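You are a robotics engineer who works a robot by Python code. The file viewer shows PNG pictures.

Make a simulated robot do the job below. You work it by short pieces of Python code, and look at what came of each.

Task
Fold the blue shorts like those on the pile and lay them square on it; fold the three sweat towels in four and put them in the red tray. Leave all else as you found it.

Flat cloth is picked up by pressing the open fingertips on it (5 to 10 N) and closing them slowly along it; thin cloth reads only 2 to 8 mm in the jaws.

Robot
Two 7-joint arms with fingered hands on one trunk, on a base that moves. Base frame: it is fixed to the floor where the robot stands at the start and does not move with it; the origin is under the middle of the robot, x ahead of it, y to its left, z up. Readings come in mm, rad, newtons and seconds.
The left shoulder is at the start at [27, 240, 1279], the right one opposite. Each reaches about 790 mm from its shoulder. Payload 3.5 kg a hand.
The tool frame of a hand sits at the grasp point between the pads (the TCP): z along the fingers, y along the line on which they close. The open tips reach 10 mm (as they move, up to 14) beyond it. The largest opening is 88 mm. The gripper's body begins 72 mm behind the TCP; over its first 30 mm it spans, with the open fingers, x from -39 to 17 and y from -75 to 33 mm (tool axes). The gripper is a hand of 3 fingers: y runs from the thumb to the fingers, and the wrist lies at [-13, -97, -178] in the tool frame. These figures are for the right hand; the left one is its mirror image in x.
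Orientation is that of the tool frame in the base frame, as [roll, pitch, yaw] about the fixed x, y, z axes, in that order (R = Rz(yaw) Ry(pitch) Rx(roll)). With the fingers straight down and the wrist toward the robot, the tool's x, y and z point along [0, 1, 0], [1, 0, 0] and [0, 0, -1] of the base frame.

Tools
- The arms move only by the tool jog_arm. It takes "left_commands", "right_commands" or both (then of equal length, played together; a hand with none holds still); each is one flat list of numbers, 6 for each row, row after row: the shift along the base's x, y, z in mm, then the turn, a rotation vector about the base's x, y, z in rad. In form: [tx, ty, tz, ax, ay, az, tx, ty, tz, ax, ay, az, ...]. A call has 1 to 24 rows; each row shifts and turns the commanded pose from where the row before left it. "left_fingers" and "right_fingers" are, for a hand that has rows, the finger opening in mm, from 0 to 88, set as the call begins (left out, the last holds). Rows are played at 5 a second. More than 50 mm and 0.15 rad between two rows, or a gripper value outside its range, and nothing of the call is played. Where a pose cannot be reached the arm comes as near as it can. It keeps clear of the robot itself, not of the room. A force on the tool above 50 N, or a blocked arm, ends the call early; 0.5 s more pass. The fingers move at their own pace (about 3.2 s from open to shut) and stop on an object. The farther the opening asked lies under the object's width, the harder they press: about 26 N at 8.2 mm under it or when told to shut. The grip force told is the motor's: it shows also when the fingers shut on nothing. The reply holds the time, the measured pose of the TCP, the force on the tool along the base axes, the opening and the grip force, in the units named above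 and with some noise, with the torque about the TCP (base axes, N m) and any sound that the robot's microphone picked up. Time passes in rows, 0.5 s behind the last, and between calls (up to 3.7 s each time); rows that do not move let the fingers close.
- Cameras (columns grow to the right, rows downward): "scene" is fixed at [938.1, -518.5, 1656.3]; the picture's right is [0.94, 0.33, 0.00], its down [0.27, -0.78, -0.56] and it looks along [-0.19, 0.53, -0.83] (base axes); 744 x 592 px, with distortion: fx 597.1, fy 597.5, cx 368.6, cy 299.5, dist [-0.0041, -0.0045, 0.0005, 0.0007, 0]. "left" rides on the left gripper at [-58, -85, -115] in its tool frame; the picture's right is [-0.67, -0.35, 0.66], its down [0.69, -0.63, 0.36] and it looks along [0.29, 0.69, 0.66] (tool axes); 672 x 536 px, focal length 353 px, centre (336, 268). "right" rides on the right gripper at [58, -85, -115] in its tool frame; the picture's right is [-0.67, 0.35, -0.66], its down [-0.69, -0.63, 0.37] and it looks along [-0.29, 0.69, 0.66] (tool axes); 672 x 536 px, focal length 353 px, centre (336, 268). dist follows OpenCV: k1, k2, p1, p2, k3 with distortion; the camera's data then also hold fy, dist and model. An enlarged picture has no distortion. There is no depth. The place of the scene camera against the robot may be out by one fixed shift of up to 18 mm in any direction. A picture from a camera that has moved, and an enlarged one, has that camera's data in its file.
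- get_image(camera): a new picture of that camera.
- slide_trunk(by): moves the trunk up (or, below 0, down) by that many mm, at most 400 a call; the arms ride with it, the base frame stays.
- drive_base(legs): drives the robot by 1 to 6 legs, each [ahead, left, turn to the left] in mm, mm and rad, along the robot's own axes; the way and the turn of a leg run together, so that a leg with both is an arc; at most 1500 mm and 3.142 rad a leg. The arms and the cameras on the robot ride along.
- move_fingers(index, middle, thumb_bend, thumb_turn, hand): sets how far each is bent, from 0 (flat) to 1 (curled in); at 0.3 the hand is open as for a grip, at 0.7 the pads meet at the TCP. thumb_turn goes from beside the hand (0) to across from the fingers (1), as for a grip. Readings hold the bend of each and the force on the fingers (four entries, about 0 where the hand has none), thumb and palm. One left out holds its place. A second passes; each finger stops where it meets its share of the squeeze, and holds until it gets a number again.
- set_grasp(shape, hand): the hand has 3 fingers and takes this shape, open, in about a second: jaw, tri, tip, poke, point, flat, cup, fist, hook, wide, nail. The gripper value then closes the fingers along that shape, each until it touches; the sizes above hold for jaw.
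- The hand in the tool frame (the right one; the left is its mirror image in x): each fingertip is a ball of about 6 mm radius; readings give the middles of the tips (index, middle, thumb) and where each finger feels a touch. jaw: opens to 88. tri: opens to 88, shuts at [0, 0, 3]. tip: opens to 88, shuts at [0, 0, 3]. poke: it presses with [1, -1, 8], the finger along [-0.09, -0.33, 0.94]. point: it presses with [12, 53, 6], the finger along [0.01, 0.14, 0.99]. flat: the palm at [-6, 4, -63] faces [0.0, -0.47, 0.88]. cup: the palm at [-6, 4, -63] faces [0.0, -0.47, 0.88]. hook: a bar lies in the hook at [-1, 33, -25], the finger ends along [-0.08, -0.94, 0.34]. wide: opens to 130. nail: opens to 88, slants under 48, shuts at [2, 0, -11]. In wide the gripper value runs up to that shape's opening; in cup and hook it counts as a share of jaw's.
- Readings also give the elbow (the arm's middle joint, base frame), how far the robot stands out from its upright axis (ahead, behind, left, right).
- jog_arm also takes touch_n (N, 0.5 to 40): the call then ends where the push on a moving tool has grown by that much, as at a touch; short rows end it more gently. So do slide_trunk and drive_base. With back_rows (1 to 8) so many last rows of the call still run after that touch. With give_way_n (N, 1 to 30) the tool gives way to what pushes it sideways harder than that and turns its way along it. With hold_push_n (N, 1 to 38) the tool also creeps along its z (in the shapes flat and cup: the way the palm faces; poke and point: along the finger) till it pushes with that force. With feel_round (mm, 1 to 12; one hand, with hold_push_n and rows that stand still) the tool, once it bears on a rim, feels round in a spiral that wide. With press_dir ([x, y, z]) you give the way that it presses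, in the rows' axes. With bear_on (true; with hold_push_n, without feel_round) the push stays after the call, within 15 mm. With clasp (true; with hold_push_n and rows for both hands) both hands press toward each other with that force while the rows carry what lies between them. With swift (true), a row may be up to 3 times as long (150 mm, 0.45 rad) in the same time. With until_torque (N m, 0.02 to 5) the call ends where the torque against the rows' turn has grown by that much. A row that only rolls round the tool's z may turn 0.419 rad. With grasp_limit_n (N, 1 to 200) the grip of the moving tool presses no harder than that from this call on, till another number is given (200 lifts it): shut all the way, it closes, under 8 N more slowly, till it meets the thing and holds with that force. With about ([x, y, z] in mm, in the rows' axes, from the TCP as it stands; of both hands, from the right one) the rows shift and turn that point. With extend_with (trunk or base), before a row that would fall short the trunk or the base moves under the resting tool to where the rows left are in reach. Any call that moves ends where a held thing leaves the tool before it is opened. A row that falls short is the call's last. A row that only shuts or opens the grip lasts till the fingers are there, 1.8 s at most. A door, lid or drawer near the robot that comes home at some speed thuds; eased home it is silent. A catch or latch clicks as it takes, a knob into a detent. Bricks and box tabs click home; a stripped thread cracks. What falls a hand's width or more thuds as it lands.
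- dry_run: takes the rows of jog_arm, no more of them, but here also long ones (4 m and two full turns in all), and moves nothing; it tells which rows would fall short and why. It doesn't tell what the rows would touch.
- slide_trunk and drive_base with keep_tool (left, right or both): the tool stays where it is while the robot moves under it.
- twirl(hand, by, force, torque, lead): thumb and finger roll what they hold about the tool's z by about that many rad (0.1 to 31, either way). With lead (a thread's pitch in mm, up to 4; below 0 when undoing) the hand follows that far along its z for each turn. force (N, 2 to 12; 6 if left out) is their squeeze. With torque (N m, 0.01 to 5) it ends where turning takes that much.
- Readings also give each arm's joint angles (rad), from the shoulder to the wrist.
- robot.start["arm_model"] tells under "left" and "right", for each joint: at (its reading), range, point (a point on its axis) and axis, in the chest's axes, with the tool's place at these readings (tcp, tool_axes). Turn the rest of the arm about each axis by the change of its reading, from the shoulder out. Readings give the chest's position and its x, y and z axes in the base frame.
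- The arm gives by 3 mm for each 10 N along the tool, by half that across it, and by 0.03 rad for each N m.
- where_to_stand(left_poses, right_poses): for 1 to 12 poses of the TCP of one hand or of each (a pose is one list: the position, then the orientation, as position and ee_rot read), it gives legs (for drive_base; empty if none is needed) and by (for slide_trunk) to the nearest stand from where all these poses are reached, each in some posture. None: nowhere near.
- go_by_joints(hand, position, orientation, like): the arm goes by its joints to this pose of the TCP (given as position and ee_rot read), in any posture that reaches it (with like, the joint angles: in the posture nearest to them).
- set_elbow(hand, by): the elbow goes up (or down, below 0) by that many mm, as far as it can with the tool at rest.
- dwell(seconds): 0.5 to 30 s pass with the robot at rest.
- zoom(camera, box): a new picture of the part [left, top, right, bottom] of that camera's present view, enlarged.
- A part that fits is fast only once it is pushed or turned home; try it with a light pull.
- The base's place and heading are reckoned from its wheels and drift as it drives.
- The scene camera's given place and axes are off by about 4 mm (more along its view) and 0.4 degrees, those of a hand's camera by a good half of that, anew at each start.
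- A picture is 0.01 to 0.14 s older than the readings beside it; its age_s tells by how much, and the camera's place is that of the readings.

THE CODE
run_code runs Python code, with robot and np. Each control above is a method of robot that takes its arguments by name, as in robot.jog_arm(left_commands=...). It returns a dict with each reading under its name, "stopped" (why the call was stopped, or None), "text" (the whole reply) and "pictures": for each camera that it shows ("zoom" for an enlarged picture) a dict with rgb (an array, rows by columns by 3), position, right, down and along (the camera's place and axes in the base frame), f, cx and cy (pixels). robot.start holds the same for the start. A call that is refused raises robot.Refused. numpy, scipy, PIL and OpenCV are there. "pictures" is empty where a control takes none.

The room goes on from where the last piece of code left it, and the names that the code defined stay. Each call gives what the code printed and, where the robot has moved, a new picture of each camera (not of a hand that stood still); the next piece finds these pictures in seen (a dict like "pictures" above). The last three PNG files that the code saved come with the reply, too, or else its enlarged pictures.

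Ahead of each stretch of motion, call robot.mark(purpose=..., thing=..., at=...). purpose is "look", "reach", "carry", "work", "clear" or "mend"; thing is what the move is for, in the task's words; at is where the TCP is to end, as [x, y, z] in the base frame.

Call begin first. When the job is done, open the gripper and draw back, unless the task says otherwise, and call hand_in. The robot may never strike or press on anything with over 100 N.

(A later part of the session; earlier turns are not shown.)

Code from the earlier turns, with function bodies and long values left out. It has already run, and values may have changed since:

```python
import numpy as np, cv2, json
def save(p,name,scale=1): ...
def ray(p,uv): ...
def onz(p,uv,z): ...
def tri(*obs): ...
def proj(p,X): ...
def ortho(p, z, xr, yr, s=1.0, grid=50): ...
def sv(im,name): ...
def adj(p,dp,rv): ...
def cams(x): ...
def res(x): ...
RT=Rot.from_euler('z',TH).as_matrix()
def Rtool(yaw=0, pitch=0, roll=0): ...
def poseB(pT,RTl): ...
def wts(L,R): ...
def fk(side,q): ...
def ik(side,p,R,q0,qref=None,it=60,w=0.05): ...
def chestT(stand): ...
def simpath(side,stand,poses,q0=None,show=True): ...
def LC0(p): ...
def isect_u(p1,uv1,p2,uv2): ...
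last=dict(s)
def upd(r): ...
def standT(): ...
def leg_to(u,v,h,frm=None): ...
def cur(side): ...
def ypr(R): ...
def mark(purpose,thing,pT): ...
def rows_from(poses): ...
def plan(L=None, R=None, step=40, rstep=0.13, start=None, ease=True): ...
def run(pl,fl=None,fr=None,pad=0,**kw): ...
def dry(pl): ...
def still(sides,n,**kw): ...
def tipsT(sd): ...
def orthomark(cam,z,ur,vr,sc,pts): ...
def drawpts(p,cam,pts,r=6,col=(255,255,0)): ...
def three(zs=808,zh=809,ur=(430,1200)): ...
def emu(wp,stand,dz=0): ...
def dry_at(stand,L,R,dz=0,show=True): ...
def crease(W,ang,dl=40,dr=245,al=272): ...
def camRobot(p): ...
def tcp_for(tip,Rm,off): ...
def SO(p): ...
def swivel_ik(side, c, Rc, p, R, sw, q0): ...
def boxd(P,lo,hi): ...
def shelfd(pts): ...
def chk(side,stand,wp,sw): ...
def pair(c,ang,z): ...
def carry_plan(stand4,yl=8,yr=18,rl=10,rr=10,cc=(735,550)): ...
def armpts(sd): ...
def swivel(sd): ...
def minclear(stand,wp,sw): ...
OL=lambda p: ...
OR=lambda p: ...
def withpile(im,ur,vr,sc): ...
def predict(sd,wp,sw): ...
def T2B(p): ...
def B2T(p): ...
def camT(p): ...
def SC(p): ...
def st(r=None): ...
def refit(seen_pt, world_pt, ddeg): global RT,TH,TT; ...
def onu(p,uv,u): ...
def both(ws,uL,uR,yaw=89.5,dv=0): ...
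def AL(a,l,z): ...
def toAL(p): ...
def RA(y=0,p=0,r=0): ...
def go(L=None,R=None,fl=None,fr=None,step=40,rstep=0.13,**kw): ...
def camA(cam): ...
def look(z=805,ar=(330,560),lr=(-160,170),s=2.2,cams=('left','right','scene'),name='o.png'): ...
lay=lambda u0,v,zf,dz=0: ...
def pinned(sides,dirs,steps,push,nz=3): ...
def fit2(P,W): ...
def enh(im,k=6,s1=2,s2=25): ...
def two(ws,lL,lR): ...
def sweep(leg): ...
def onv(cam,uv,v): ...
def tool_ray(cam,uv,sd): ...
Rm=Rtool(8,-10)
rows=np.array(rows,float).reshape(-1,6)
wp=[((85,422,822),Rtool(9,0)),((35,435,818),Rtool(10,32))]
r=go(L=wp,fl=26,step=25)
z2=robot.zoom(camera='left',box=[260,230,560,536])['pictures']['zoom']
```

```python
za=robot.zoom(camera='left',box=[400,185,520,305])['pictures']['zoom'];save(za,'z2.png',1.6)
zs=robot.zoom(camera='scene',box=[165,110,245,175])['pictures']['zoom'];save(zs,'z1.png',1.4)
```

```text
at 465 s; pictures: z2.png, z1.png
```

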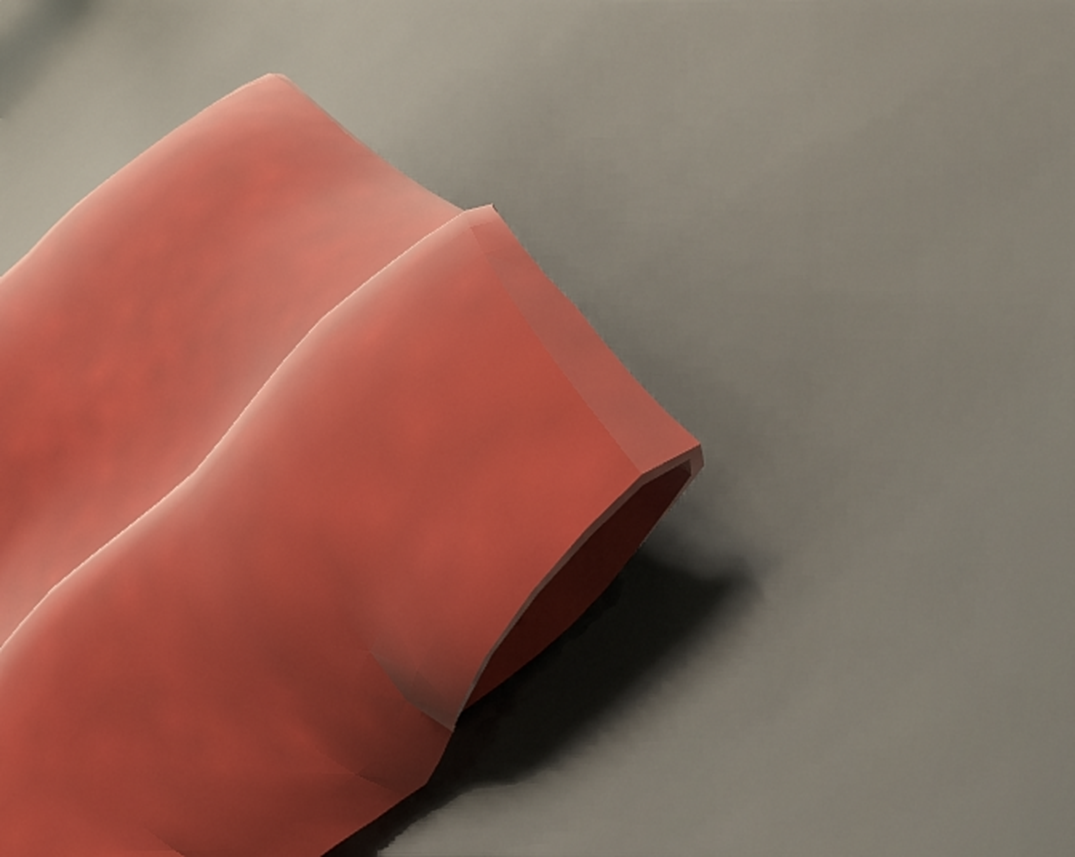

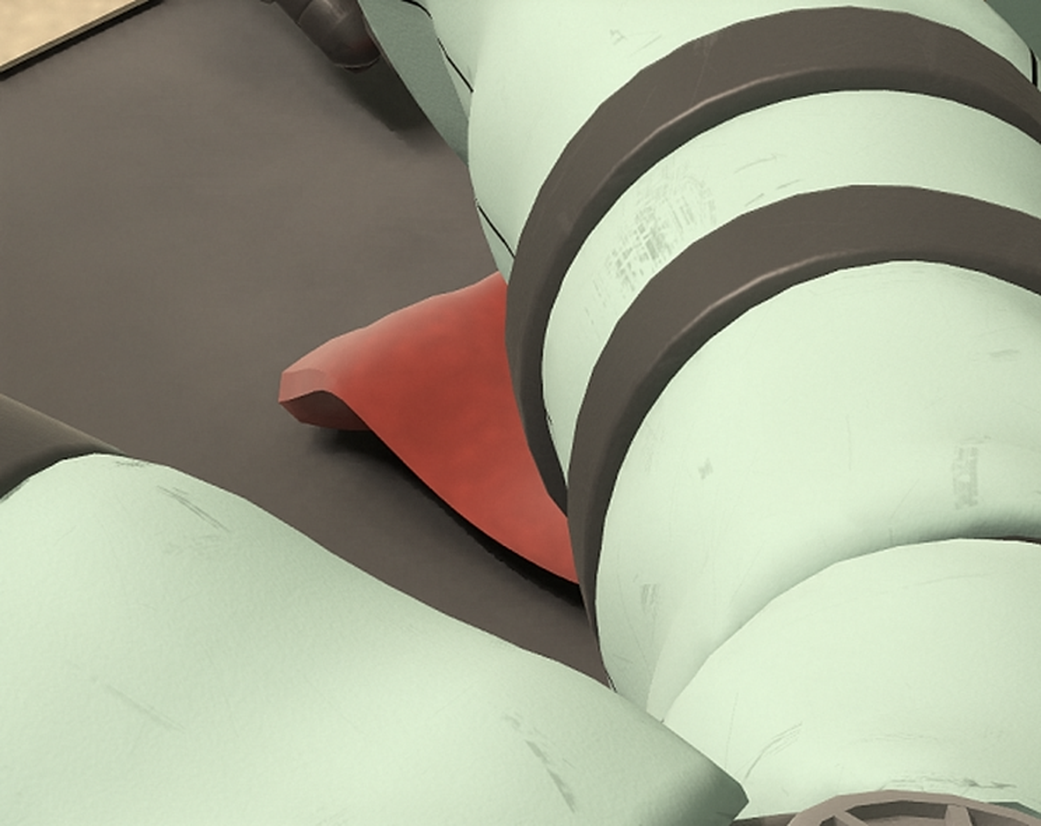

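```python
ca=camT(za);cs=SC(zs)
print(tri((ca,(700/1.6,446/1.6)),(cs,(279/1.4,402/1.4))))
print(tri((ca,(640/1.6,474/1.6)),(cs,(281/1.4,376/1.4))))
print(tri((ca,(494/1.6,206/1.6)),(cs,(330/1.4,391/1.4))))
t=tipsT('left');print(t.round(1),(proj(cs,t)*1.4).round())
for uv in[(453,728),(428,783),(325,855),(610,595),(470,712)]:
    print(uv,[onz(ca,(uv[0]/1.6,uv[1]/1.6),z_).round() for z_ in(783,788,793)])
print('shadow',onz(ca,(760/1.6,585/1.6),781).round())
```

```text
(array([ 67.4, 376. , 794.4]), [0.6, 0.6])
(array([ 64.6, 379.1, 796.7]), [0.8, 0.8])
(array([ 87.4, 377. , 808.7]), [0.5, 0.5])
[[ 51.8 433.6 824. ]
 [ 48.7 446.5 824. ]
 [ 18.  432.9 804.8]] [[470.  63.]
 [522.  21.]
 [381.  64.]]
(453, 728) [array([ 80., 405., 783.]), array([ 70., 402., 788.]), array([ 60., 399., 793.])]
(428, 783) [array([ 75., 408., 783.]), array([ 66., 405., 788.]), array([ 56., 402., 793.])]
(325, 855) [array([ 76., 417., 783.]), array([ 66., 414., 788.]), array([ 57., 410., 793.])]
(610, 595) [array([ 81., 390., 783.]), array([ 72., 388., 788.]), array([ 62., 386., 793.])]
(470, 712) [array([ 80., 403., 783.]), array([ 70., 400., 788.]), array([ 61., 398., 793.])]
shadow [ 73. 381. 781.]
at 465 s; pictures: none, as the robot has not moved
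```

```python
Rm=Rtool(5,20)
mark('mend','thin red cloth, to unfold it',(82,392,802))
r=go(L=[((55,408,822),Rtool(7,26)),((78,392,816),Rm),((82,392,802),Rm)],fl=45,step=22)
print(tipsT('left').round(1))
if r and not r['stopped']:
    r=still(['left'],10,left_fingers=0);st(r)
z2=robot.zoom(camera='left',box=[230,180,560,480])['pictures']['zoom'];save(z2,'z2.png',1.6)
```

```text
stopped: None t 466.4
stand [113.3  23.1  88.1] chest z 1212.5
left [ 82.7 391.7 802.5] [ 5.2 19.7 -0.2] F [1.5 1.  0.1] gap 44.1 grip 0.0 elb [-277.  196.  984.] q [ 0.43  0.66 -0.82  1.73  1.7  -0.87 -0.74]
right [369.9 419.8 899.8] [88.2  0.   0. ] F [-1.1  0.3  0.5] gap 29.6 grip 0.1 elb [ 623.  181. 1139.] q [ 0.68  1.26 -1.02  2.3   0.89 -1.42  1.75]
[[110.5 388.7 809. ]
 [108.5 403.4 808.4]
 [ 56.1 389.5 791.4]]
stopped: None t 470.7
stand [113.3  23.1  88.1] chest z 1212.5
left [ 82.4 391.8 802.5] [ 5.2 19.8 -0.2] F [1.1 0.6 1.7] gap 0.0 grip 26.3 elb [-277.  196.  984.] q [ 0.43  0.66 -0.81  1.73  1.7  -0.87 -0.74]
right [370.  419.8 899.7] [88.2  0.   0. ] F [-1.1  0.4  0.6] gap 29.6 grip 0.0 elb [ 623.  181. 1139.] q [ 0.68  1.26 -1.02  2.29  0.89 -1.42  1.75]
at 471 s; pictures: scene, left, z2.png
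```

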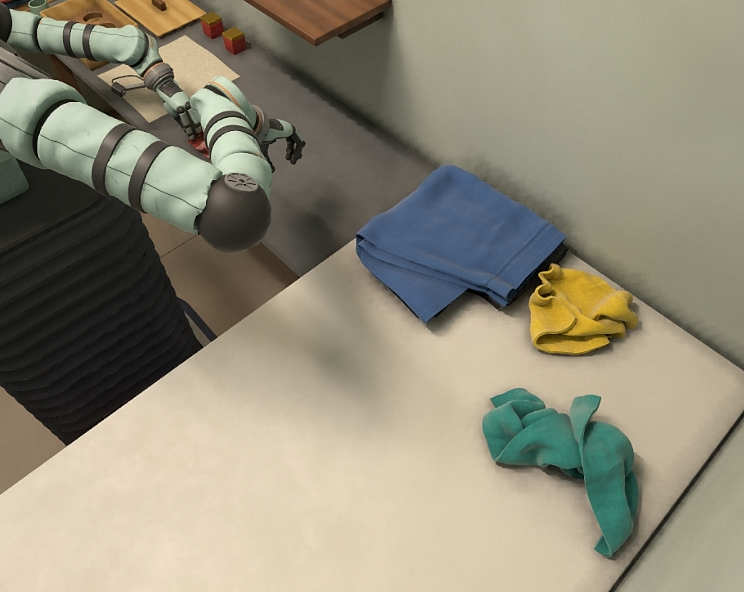

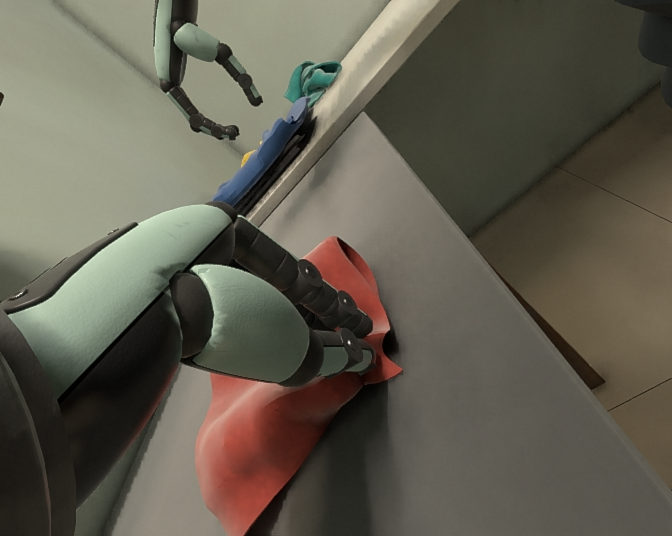

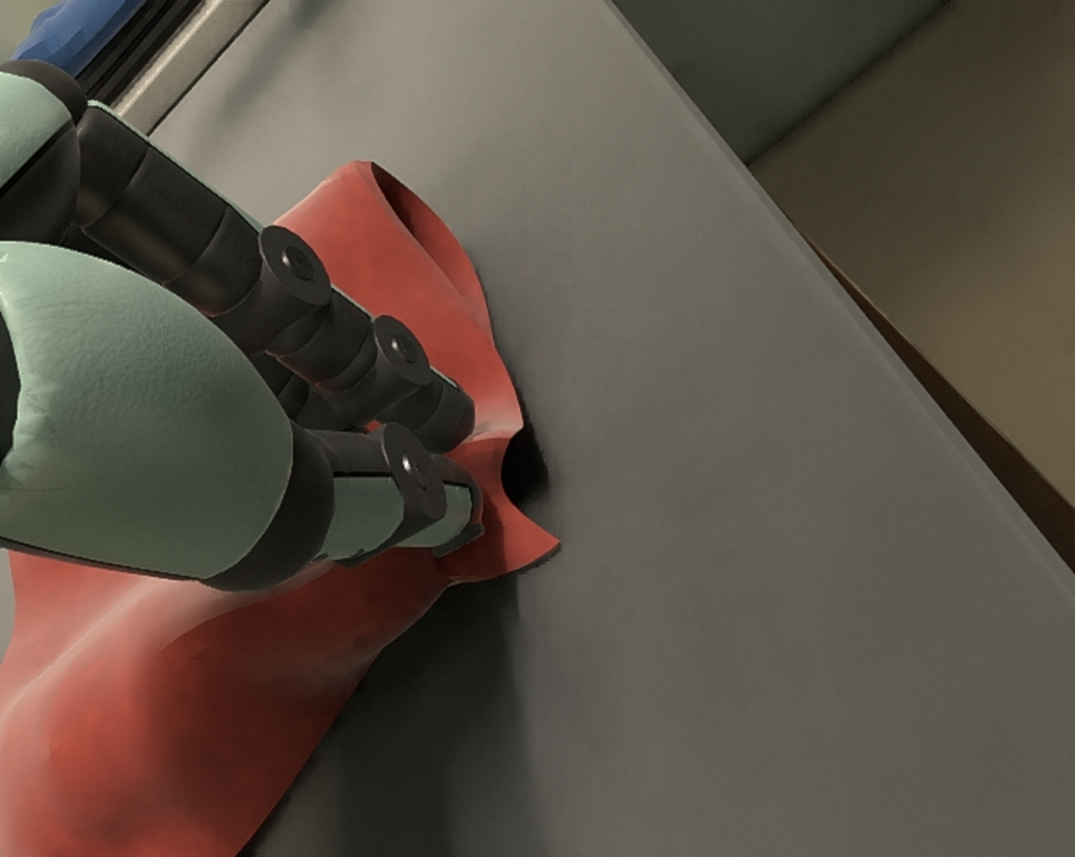

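```python
za=robot.zoom(camera='left',box=[320,290,430,400])['pictures']['zoom'];save(za,'z2.png',1.6)
zs=robot.zoom(camera='scene',box=[160,105,240,170])['pictures']['zoom'];save(zs,'z1.png',1.4)
print({k:v for k,v in last.items() if k.startswith('left') and ('finger' in k or 'touch' in k)})
```

```text
{'left_finger_gap': 0.0, 'left_finger forces': [0.0, 0.0, 0.1, 0.0, 0.0, 0.0], 'left_fingertips': [[-6.1, 3.1, 3.7], [9.3, 0.7, 4.3], [0.8, -7.8, 3.4]], 'left_touch': [None, [7.2, 53.2, 9.7], [-0.6, -51.3, 4.0]]}
at 471 s; pictures: z2.png, z1.png
```

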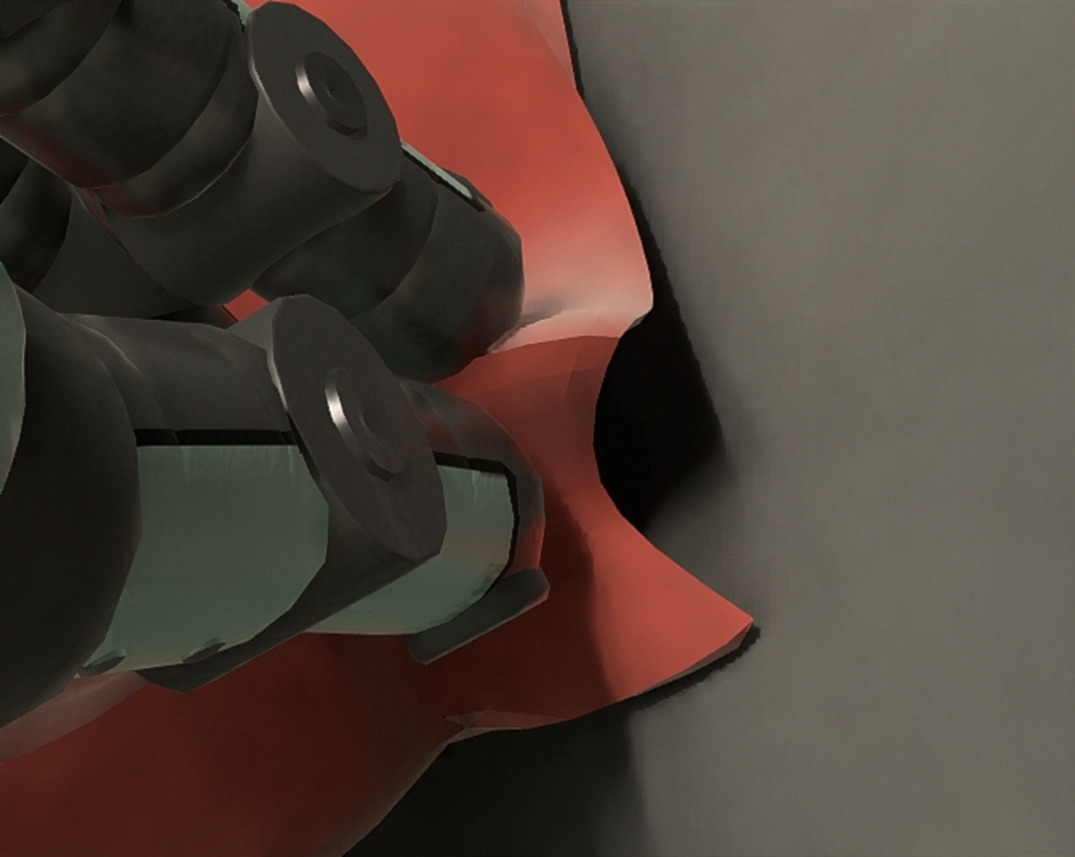

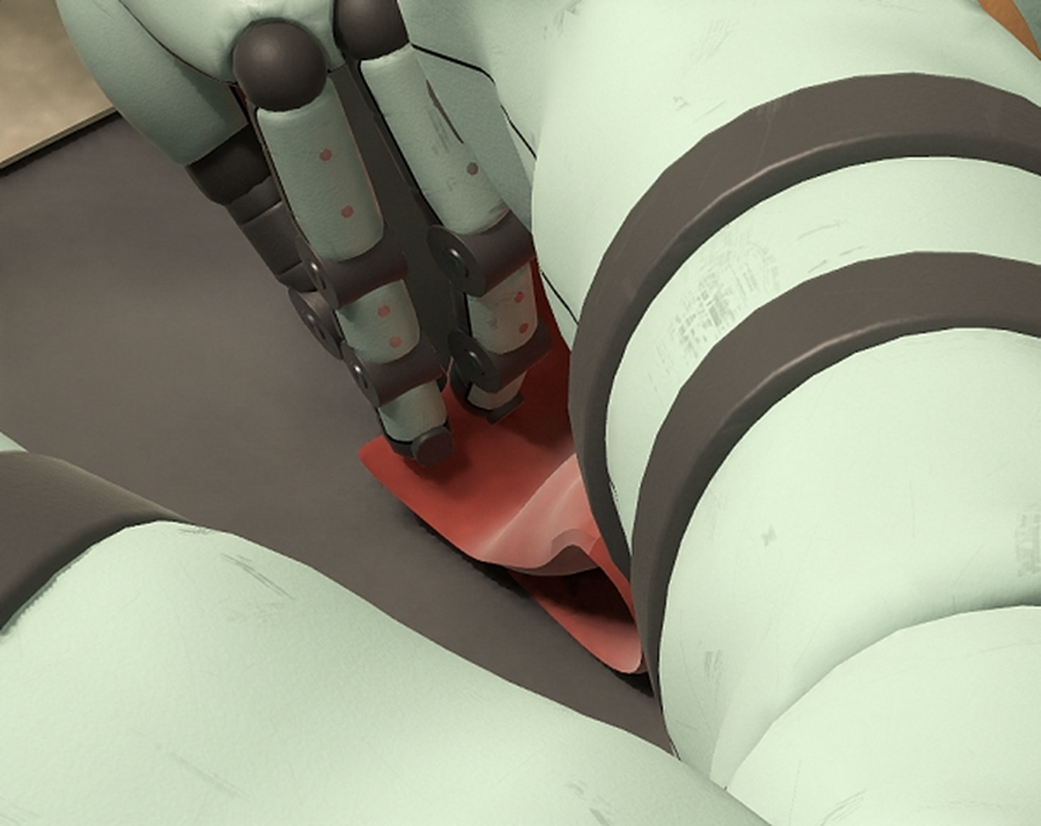

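```python
ca=camT(za);cs=SC(zs);cb=camT(z2)
print('corner',tri((ca,(752/1.6,622/1.6)),(cs,(361/1.4,450/1.4))))
print('crease',onz(cs,(635/1.4,670/1.4),786).round(),'bottom tube',onz(cs,(510/1.4,571/1.4),783).round())
print('loop',tri((cb,(365/1.6,161/1.6)),(cs,(565/1.4,532/1.4))))
print('valley',tri((ca,(652/1.6,305/1.6)),(cs,(470/1.4,555/1.4))))
for uv in[(447,742),(345,855)]:print(onz(ca,(uv[0]/1.6,uv[1]/1.6),785).round())
for uv in[(380,650),(300,770),(240,855)]:print(onz(cb,(uv[0]/1.6,uv[1]/1.6),786).round())
for uv in[(478,290),(455,235),(420,200)]:print('edge',onz(cb,(uv[0]/1.6,uv[1]/1.6),785).round())
```

```text
corner (array([ 61.5, 381. , 789.5]), [1.1, 1.1])
crease [135. 386. 786.] bottom tube [ 97. 387. 783.]
loop (array([135.8, 380.7, 819.8]), [0.2, 0.2])
valley (array([ 90.6, 383.2, 784.9]), [0.3, 0.3])
[ 72. 404. 785.]
[ 69. 412. 785.]
[ 68. 418. 786.]
[ 58. 437. 786.]
[ 51. 451. 786.]
edge [132. 385. 785.]
edge [156. 388. 785.]
edge [183. 395. 785.]
at 471 s; pictures: none, as the robot has not moved
```

```python
im=cv2.resize(zs['rgb'],None,fx=1.4,fy=1.4).copy()
for u_ in range(50,221,20):
    for z_,col in((782,(0,255,255)),(802,(255,255,0))):
        q=proj(cs,np.array([u_,380+ (u_-60)*0.12,z_]))*1.4;cv2.circle(im,tuple(int(x) for x in q),3,col,-1)
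    cv2.putText(im,str(u_),(int(q[0])+4,int(q[1])),0,0.45,(0,0,255),1)
for t in tipsT('left'):cv2.circle(im,tuple(int(x) for x in proj(cs,t)*1.4),5,(0,255,0),-1)
sv(im,'z1.png')
sv(ortho(cb,785,(30,250),(340,560),4),'o.png')
```

```text
at 471 s; pictures: z1.png, o.png
```

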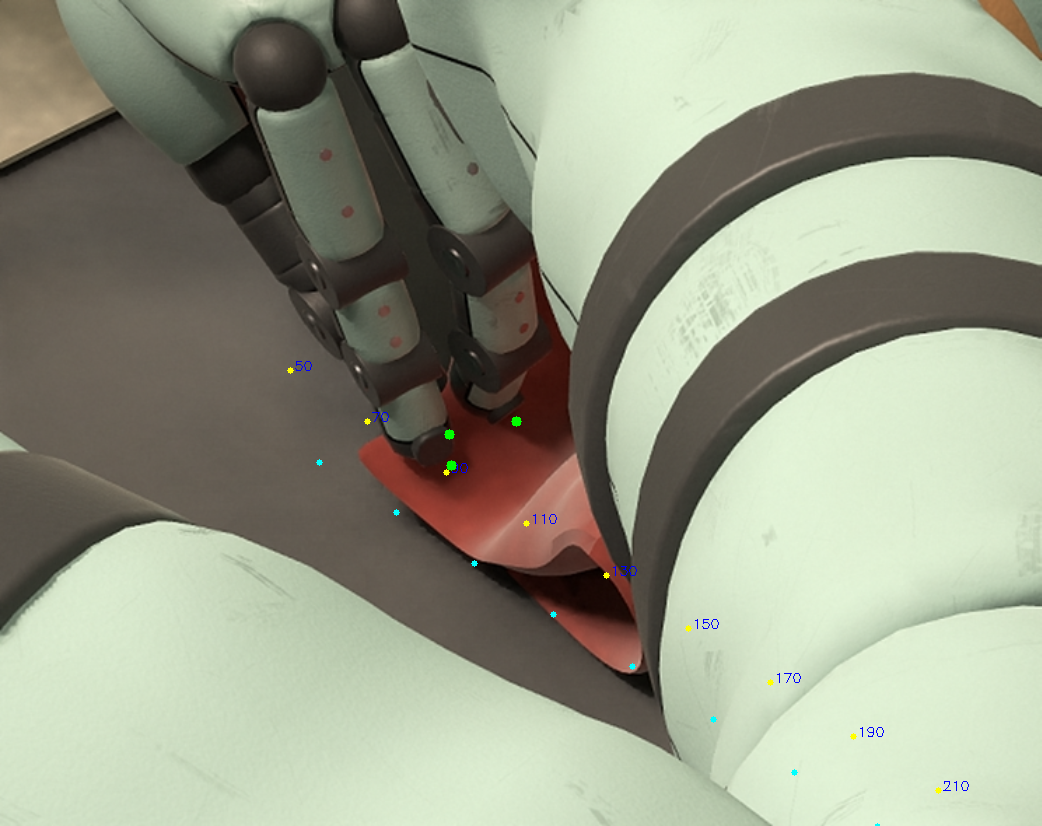

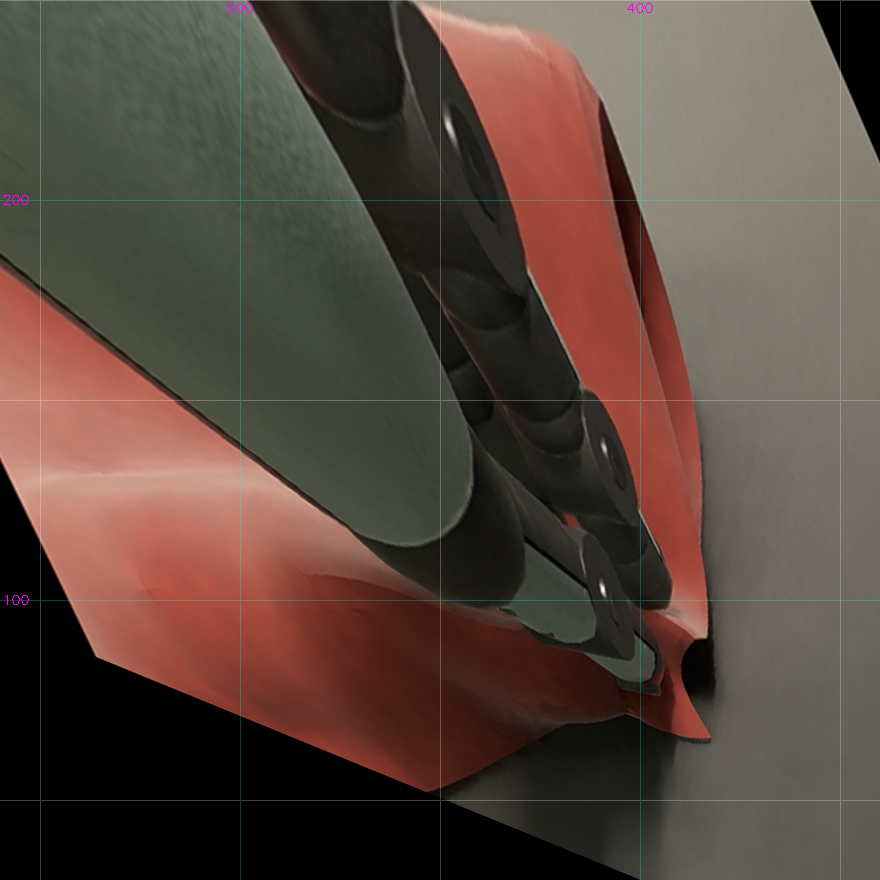

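```python
mark('mend','thin red cloth, to unfold it',(80,385,835))
r=go(L=[((80,385,835),Rtool(5,12))],step=20)
za=robot.zoom(camera='left',box=[200,200,500,536])['pictures']['zoom'];save(za,'z2.png',1.8)
zs=robot.zoom(camera='scene',box=[160,105,240,170])['pictures']['zoom'];save(zs,'z1.png',1.4)
```

```text
stopped: None t 471.6
stand [113.3  23.2  88.1] chest z 1212.5
left [ 79.5 385.1 834.6] [ 5.1 12.   0.4] F [0.6 0.4 0.3] gap 0.0 grip 26.1 elb [-289.  219. 1008.] q [ 0.53  0.73 -0.87  1.9   1.51 -0.96 -0.37]
right [370.1 419.9 899.6] [88.2  0.   0. ] F [-1.2  0.3  0.8] gap 29.6 grip 0.0 elb [ 623.  181. 1139.] q [ 0.68  1.26 -1.02  2.3   0.89 -1.42  1.75]
at 472 s; pictures: scene, left, z2.png, z1.png
```

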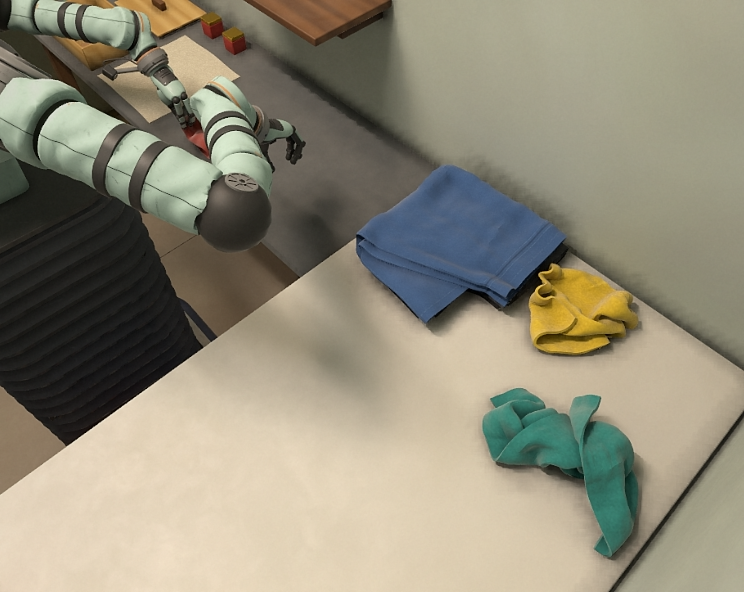

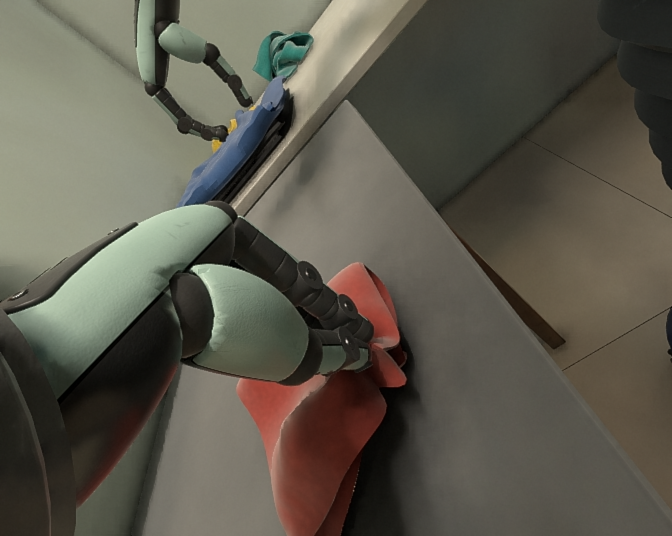

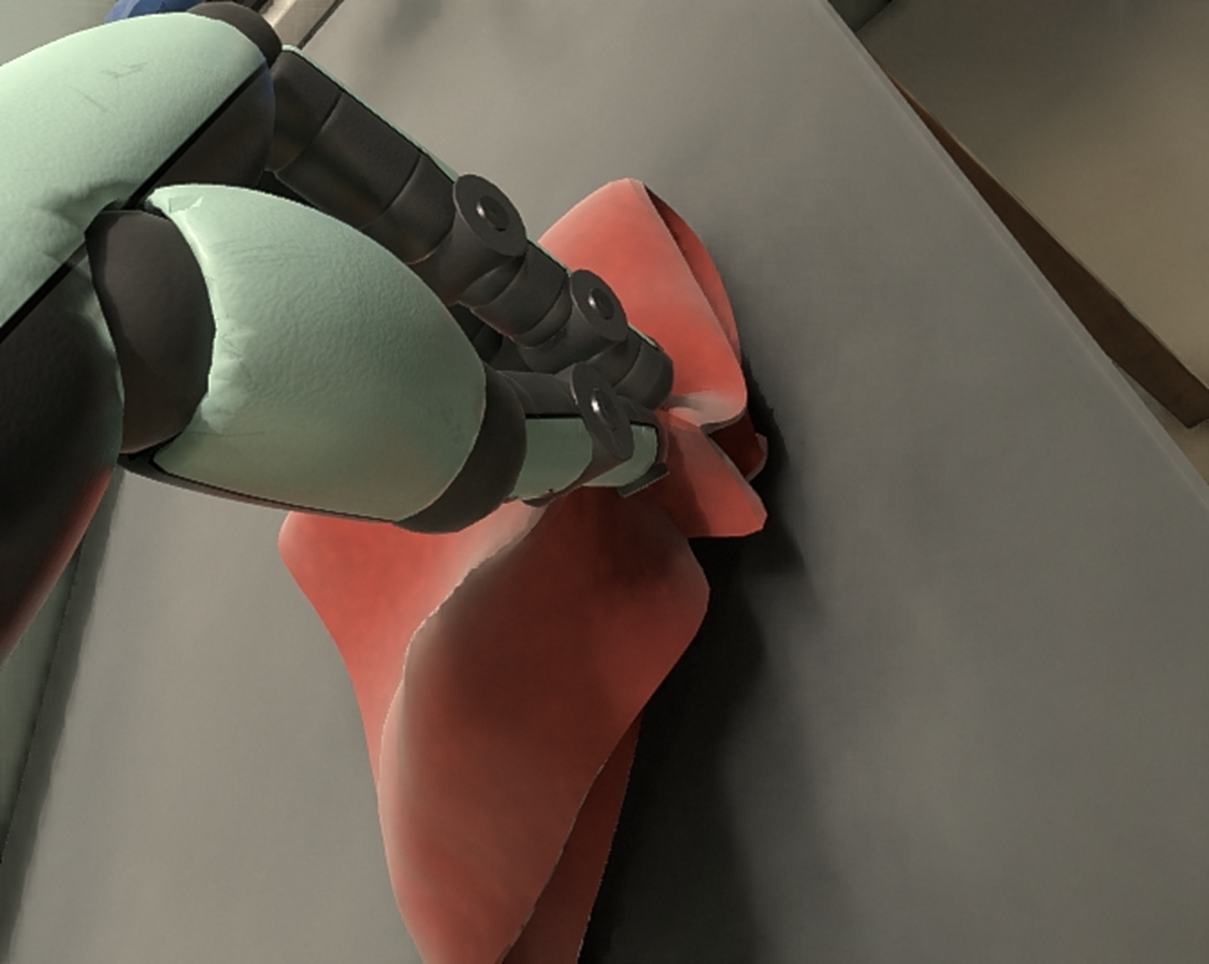

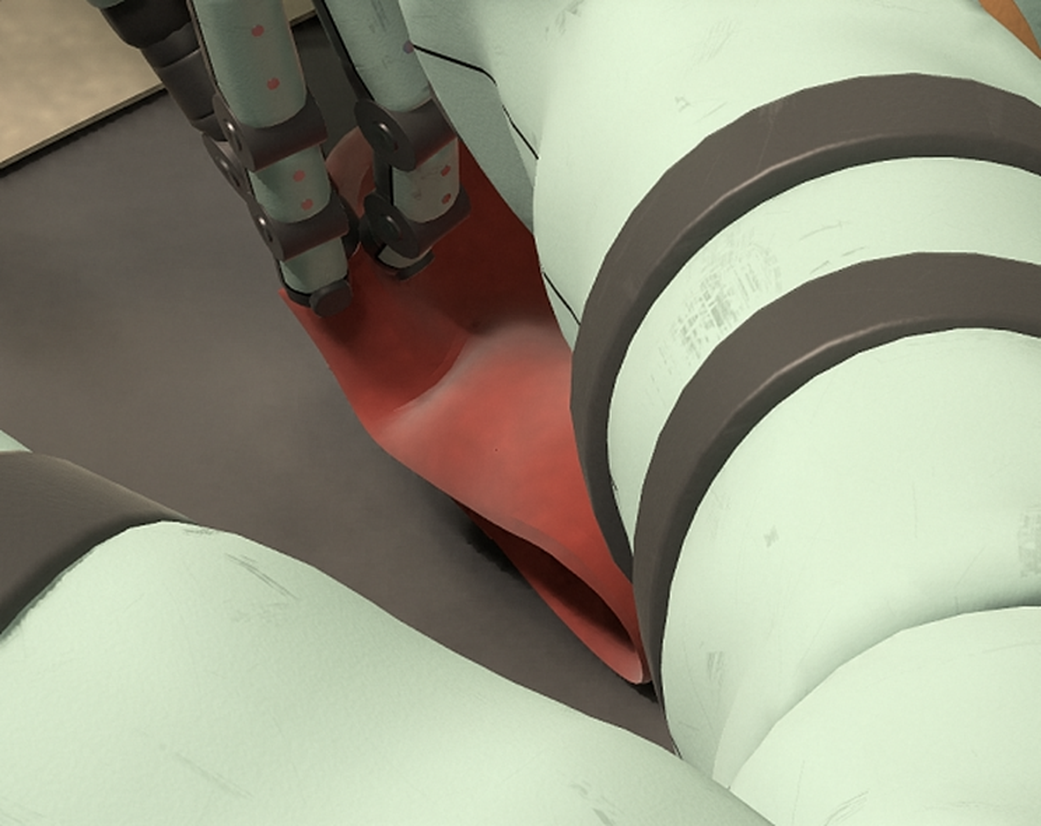

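```python
L=[((105,388,868),Rtool(5,5)),((150,393,888),Rtool(6,0)),((195,398,888),Rtool(6,-8))]
R=[((385,420,900),RA(0)),((405,420,900),RA(0)),((425,420,900),RA(0))]
mark('mend','thin red cloth, to unfold it',L[-1][0])
r=go(L=L,R=R,step=22)
za=robot.zoom(camera='left',box=[200,200,600,536])['pictures']['zoom'];save(za,'z2.png',1.8)
```

```text
stopped: None t 473.6
stand [113.3  23.1  88.1] chest z 1212.5
left [196.  397.6 888.5] [ 5.9 -8.1 -0.3] F [ 0.5  0.6 -0.5] gap 0.0 grip 25.9 elb [-155.  331. 1056.] q [ 1.01  0.38 -1.09  1.72  1.45 -1.42  0.34]
right [425.1 420.1 899.8] [88.4 -0.   0. ] F [-1.1 -0.3 -1. ] gap 29.6 grip 0.1 elb [ 643.  148. 1175.] q [ 0.61  1.43 -0.98  2.26  0.86 -1.17  1.62]
at 474 s; pictures: scene, right, left, z2.png
```

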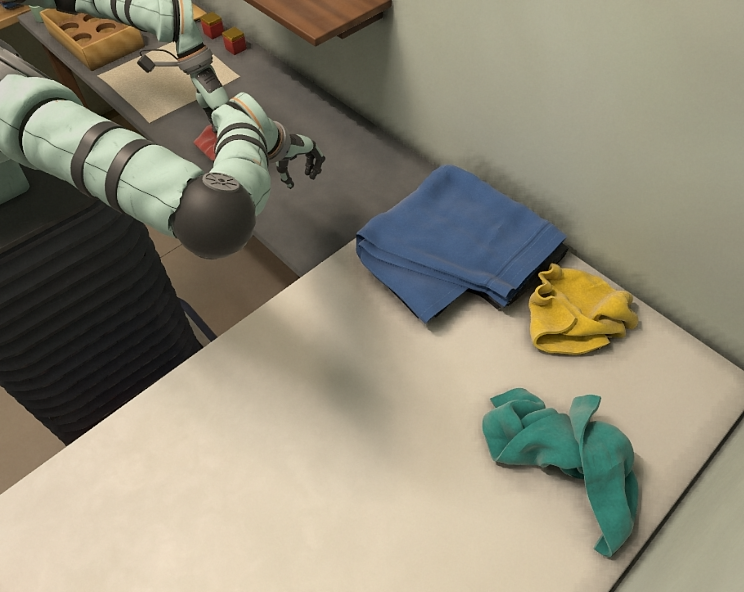

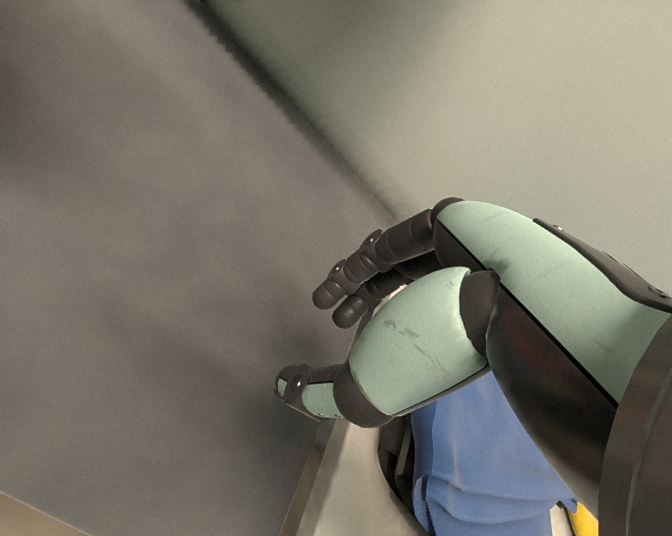

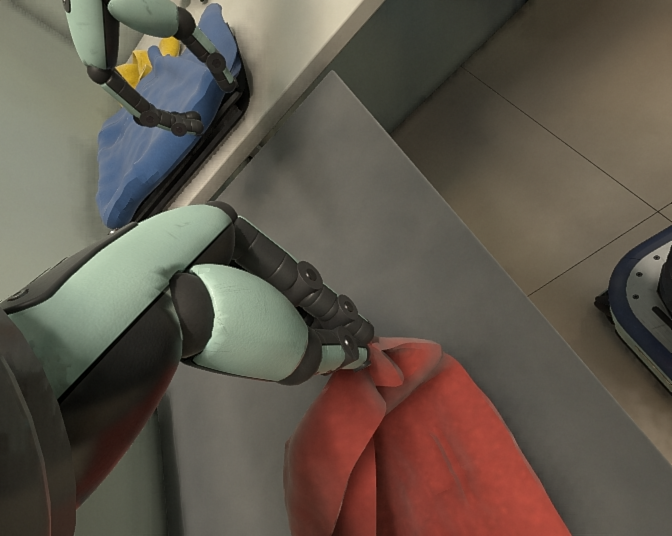

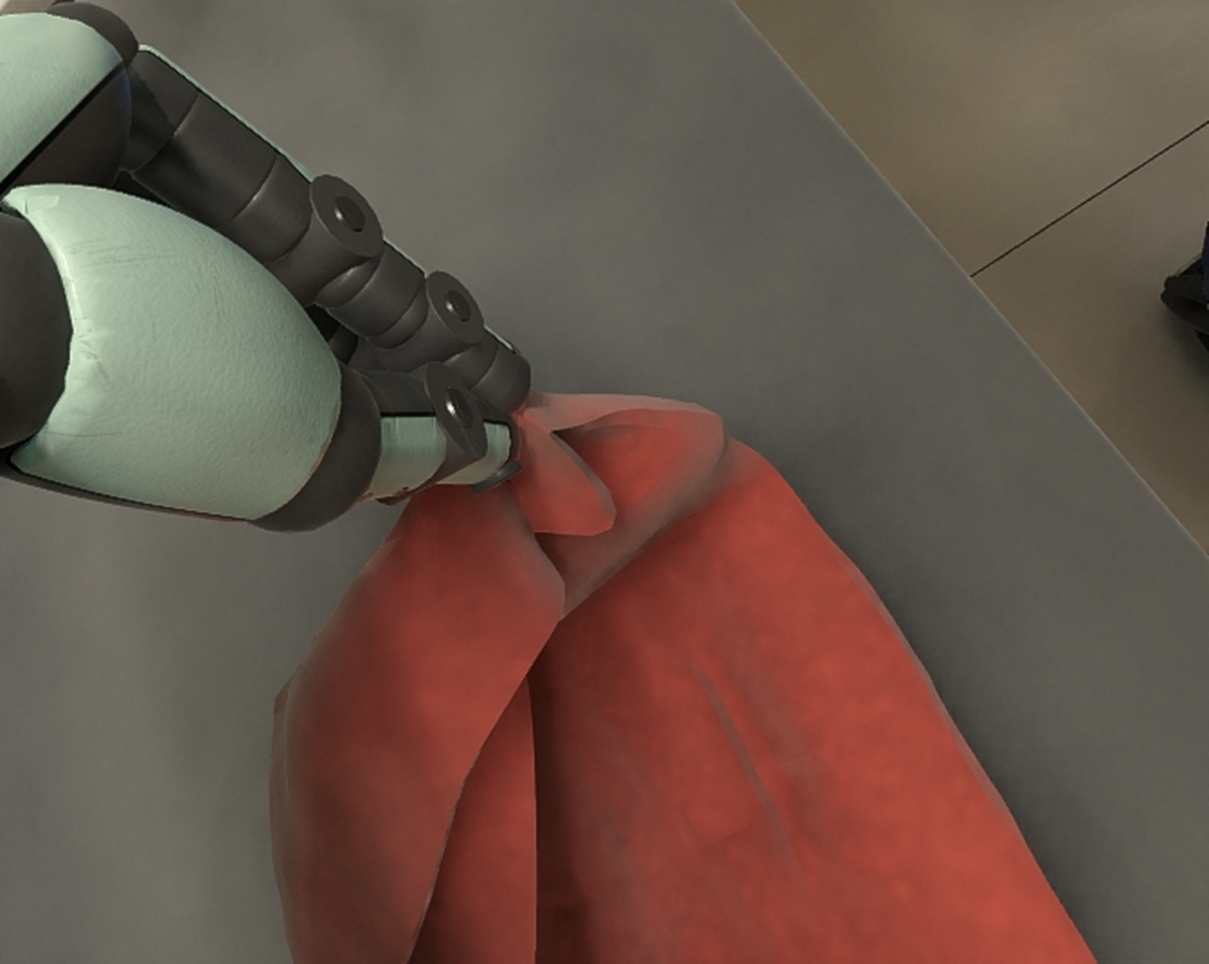

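```python
L=[((235,402,866),Rtool(2,-17)),((268,404,825),Rtool(-3,-25))]
mark('mend','thin red cloth, to unfold it',L[-1][0])
r=go(L=L,step=22)
za=robot.zoom(camera='left',box=[200,200,672,536])['pictures']['zoom'];save(za,'z2.png',1.8)
```

```text
stopped: None t 475.7
stand [113.3  23.1  88.1] chest z 1212.8
left [267.5 403.9 824.6] [ -2.7 -24.9   0.2] F [ 0.2  0.2 -1.1] gap 0.0 grip 26.3 elb [ -15.  325. 1077.] q [ 1.2  -0.05 -1.25  1.05  1.53 -1.48  0.13]
right [424.7 420.1 899.9] [88.2 -0.   0. ] F [-1.5  0.7  0.4] gap 29.6 grip 0.0 elb [ 643.  148. 1174.] q [ 0.61  1.43 -0.98  2.26  0.86 -1.18  1.62]
at 476 s; pictures: scene, left, z2.png
```

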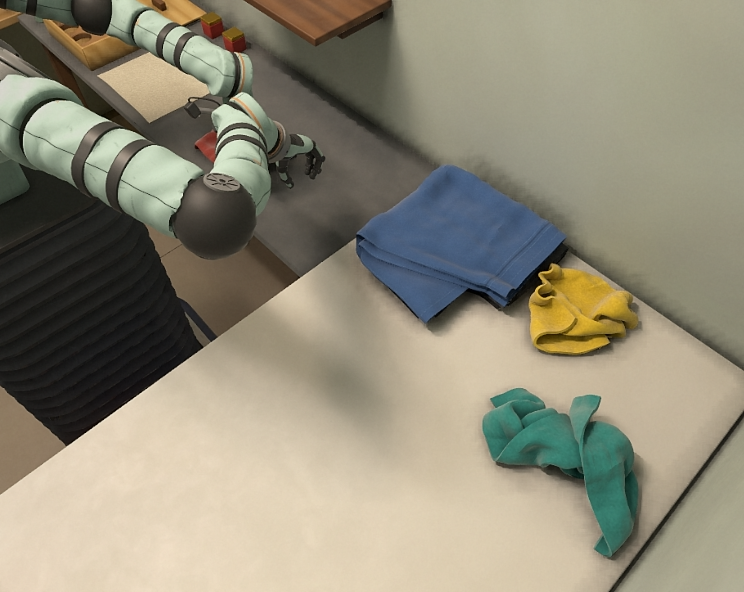

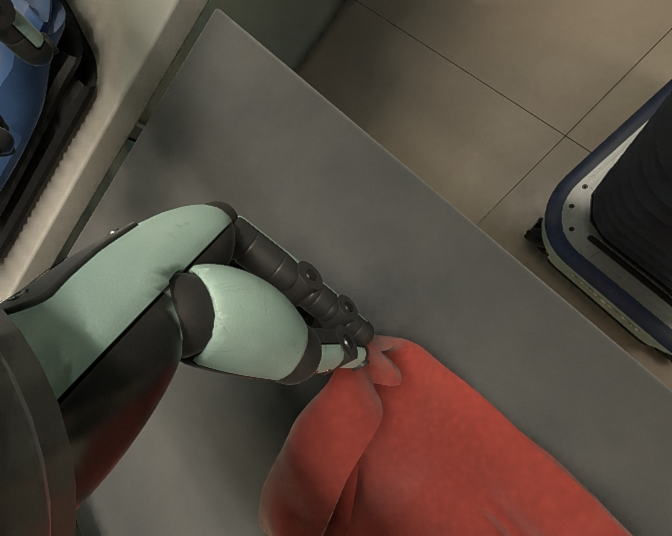

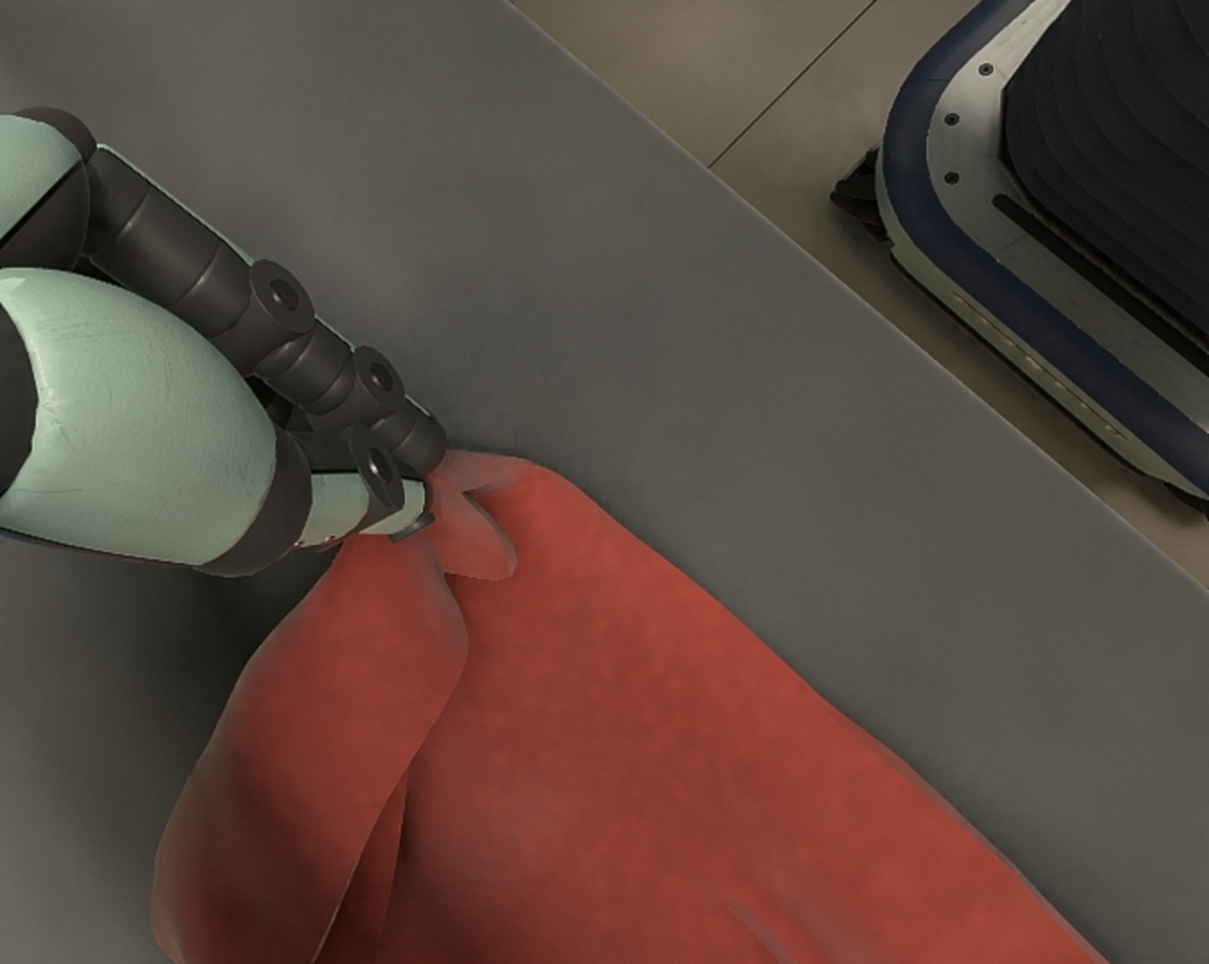

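```python
mark('mend','thin red cloth, to unfold it',(295,404,822))
rows=np.array([[4,0,-1,0,0,0]]*7,float);rows[:,:3]=rows[:,:3]@RT.T
d=robot.dry_run(left_commands=rows.ravel().tolist());print(d['text'][:200])
r=robot.jog_arm(left_commands=rows.ravel().tolist(),left_fingers=30);st(r)
za=robot.zoom(camera='left',box=[200,200,672,536])['pictures']['zoom'];save(za,'z2.png',1.8)
```

```text
every row is in reach
left fingertips at the last pose, as now bent (base frame): [[432.0, 202.0, 816.0], [441.0, 215.0, 812.0], [432.0, 212.0, 817.0]]
stopped: None t 477.7
stand [113.3  23.1  88.1] chest z 1213.2
left [295.9 404.2 817. ] [ -2.7 -24.9   0.2] F [-0.6  1.1 -0.8] gap 28.4 grip 0.1 elb [  24.  320. 1108.] q [ 1.34 -0.16 -1.44  0.84  1.7  -1.28  0.04]
right [425.1 420.1 899.6] [88.2 -0.   0. ] F [-1.1 -0.3 -0.2] gap 29.6 grip 0.0 elb [ 643.  148. 1174.] q [ 0.61  1.43 -0.98  2.26  0.86 -1.18  1.62]
at 478 s; pictures: scene, left, z2.png
```

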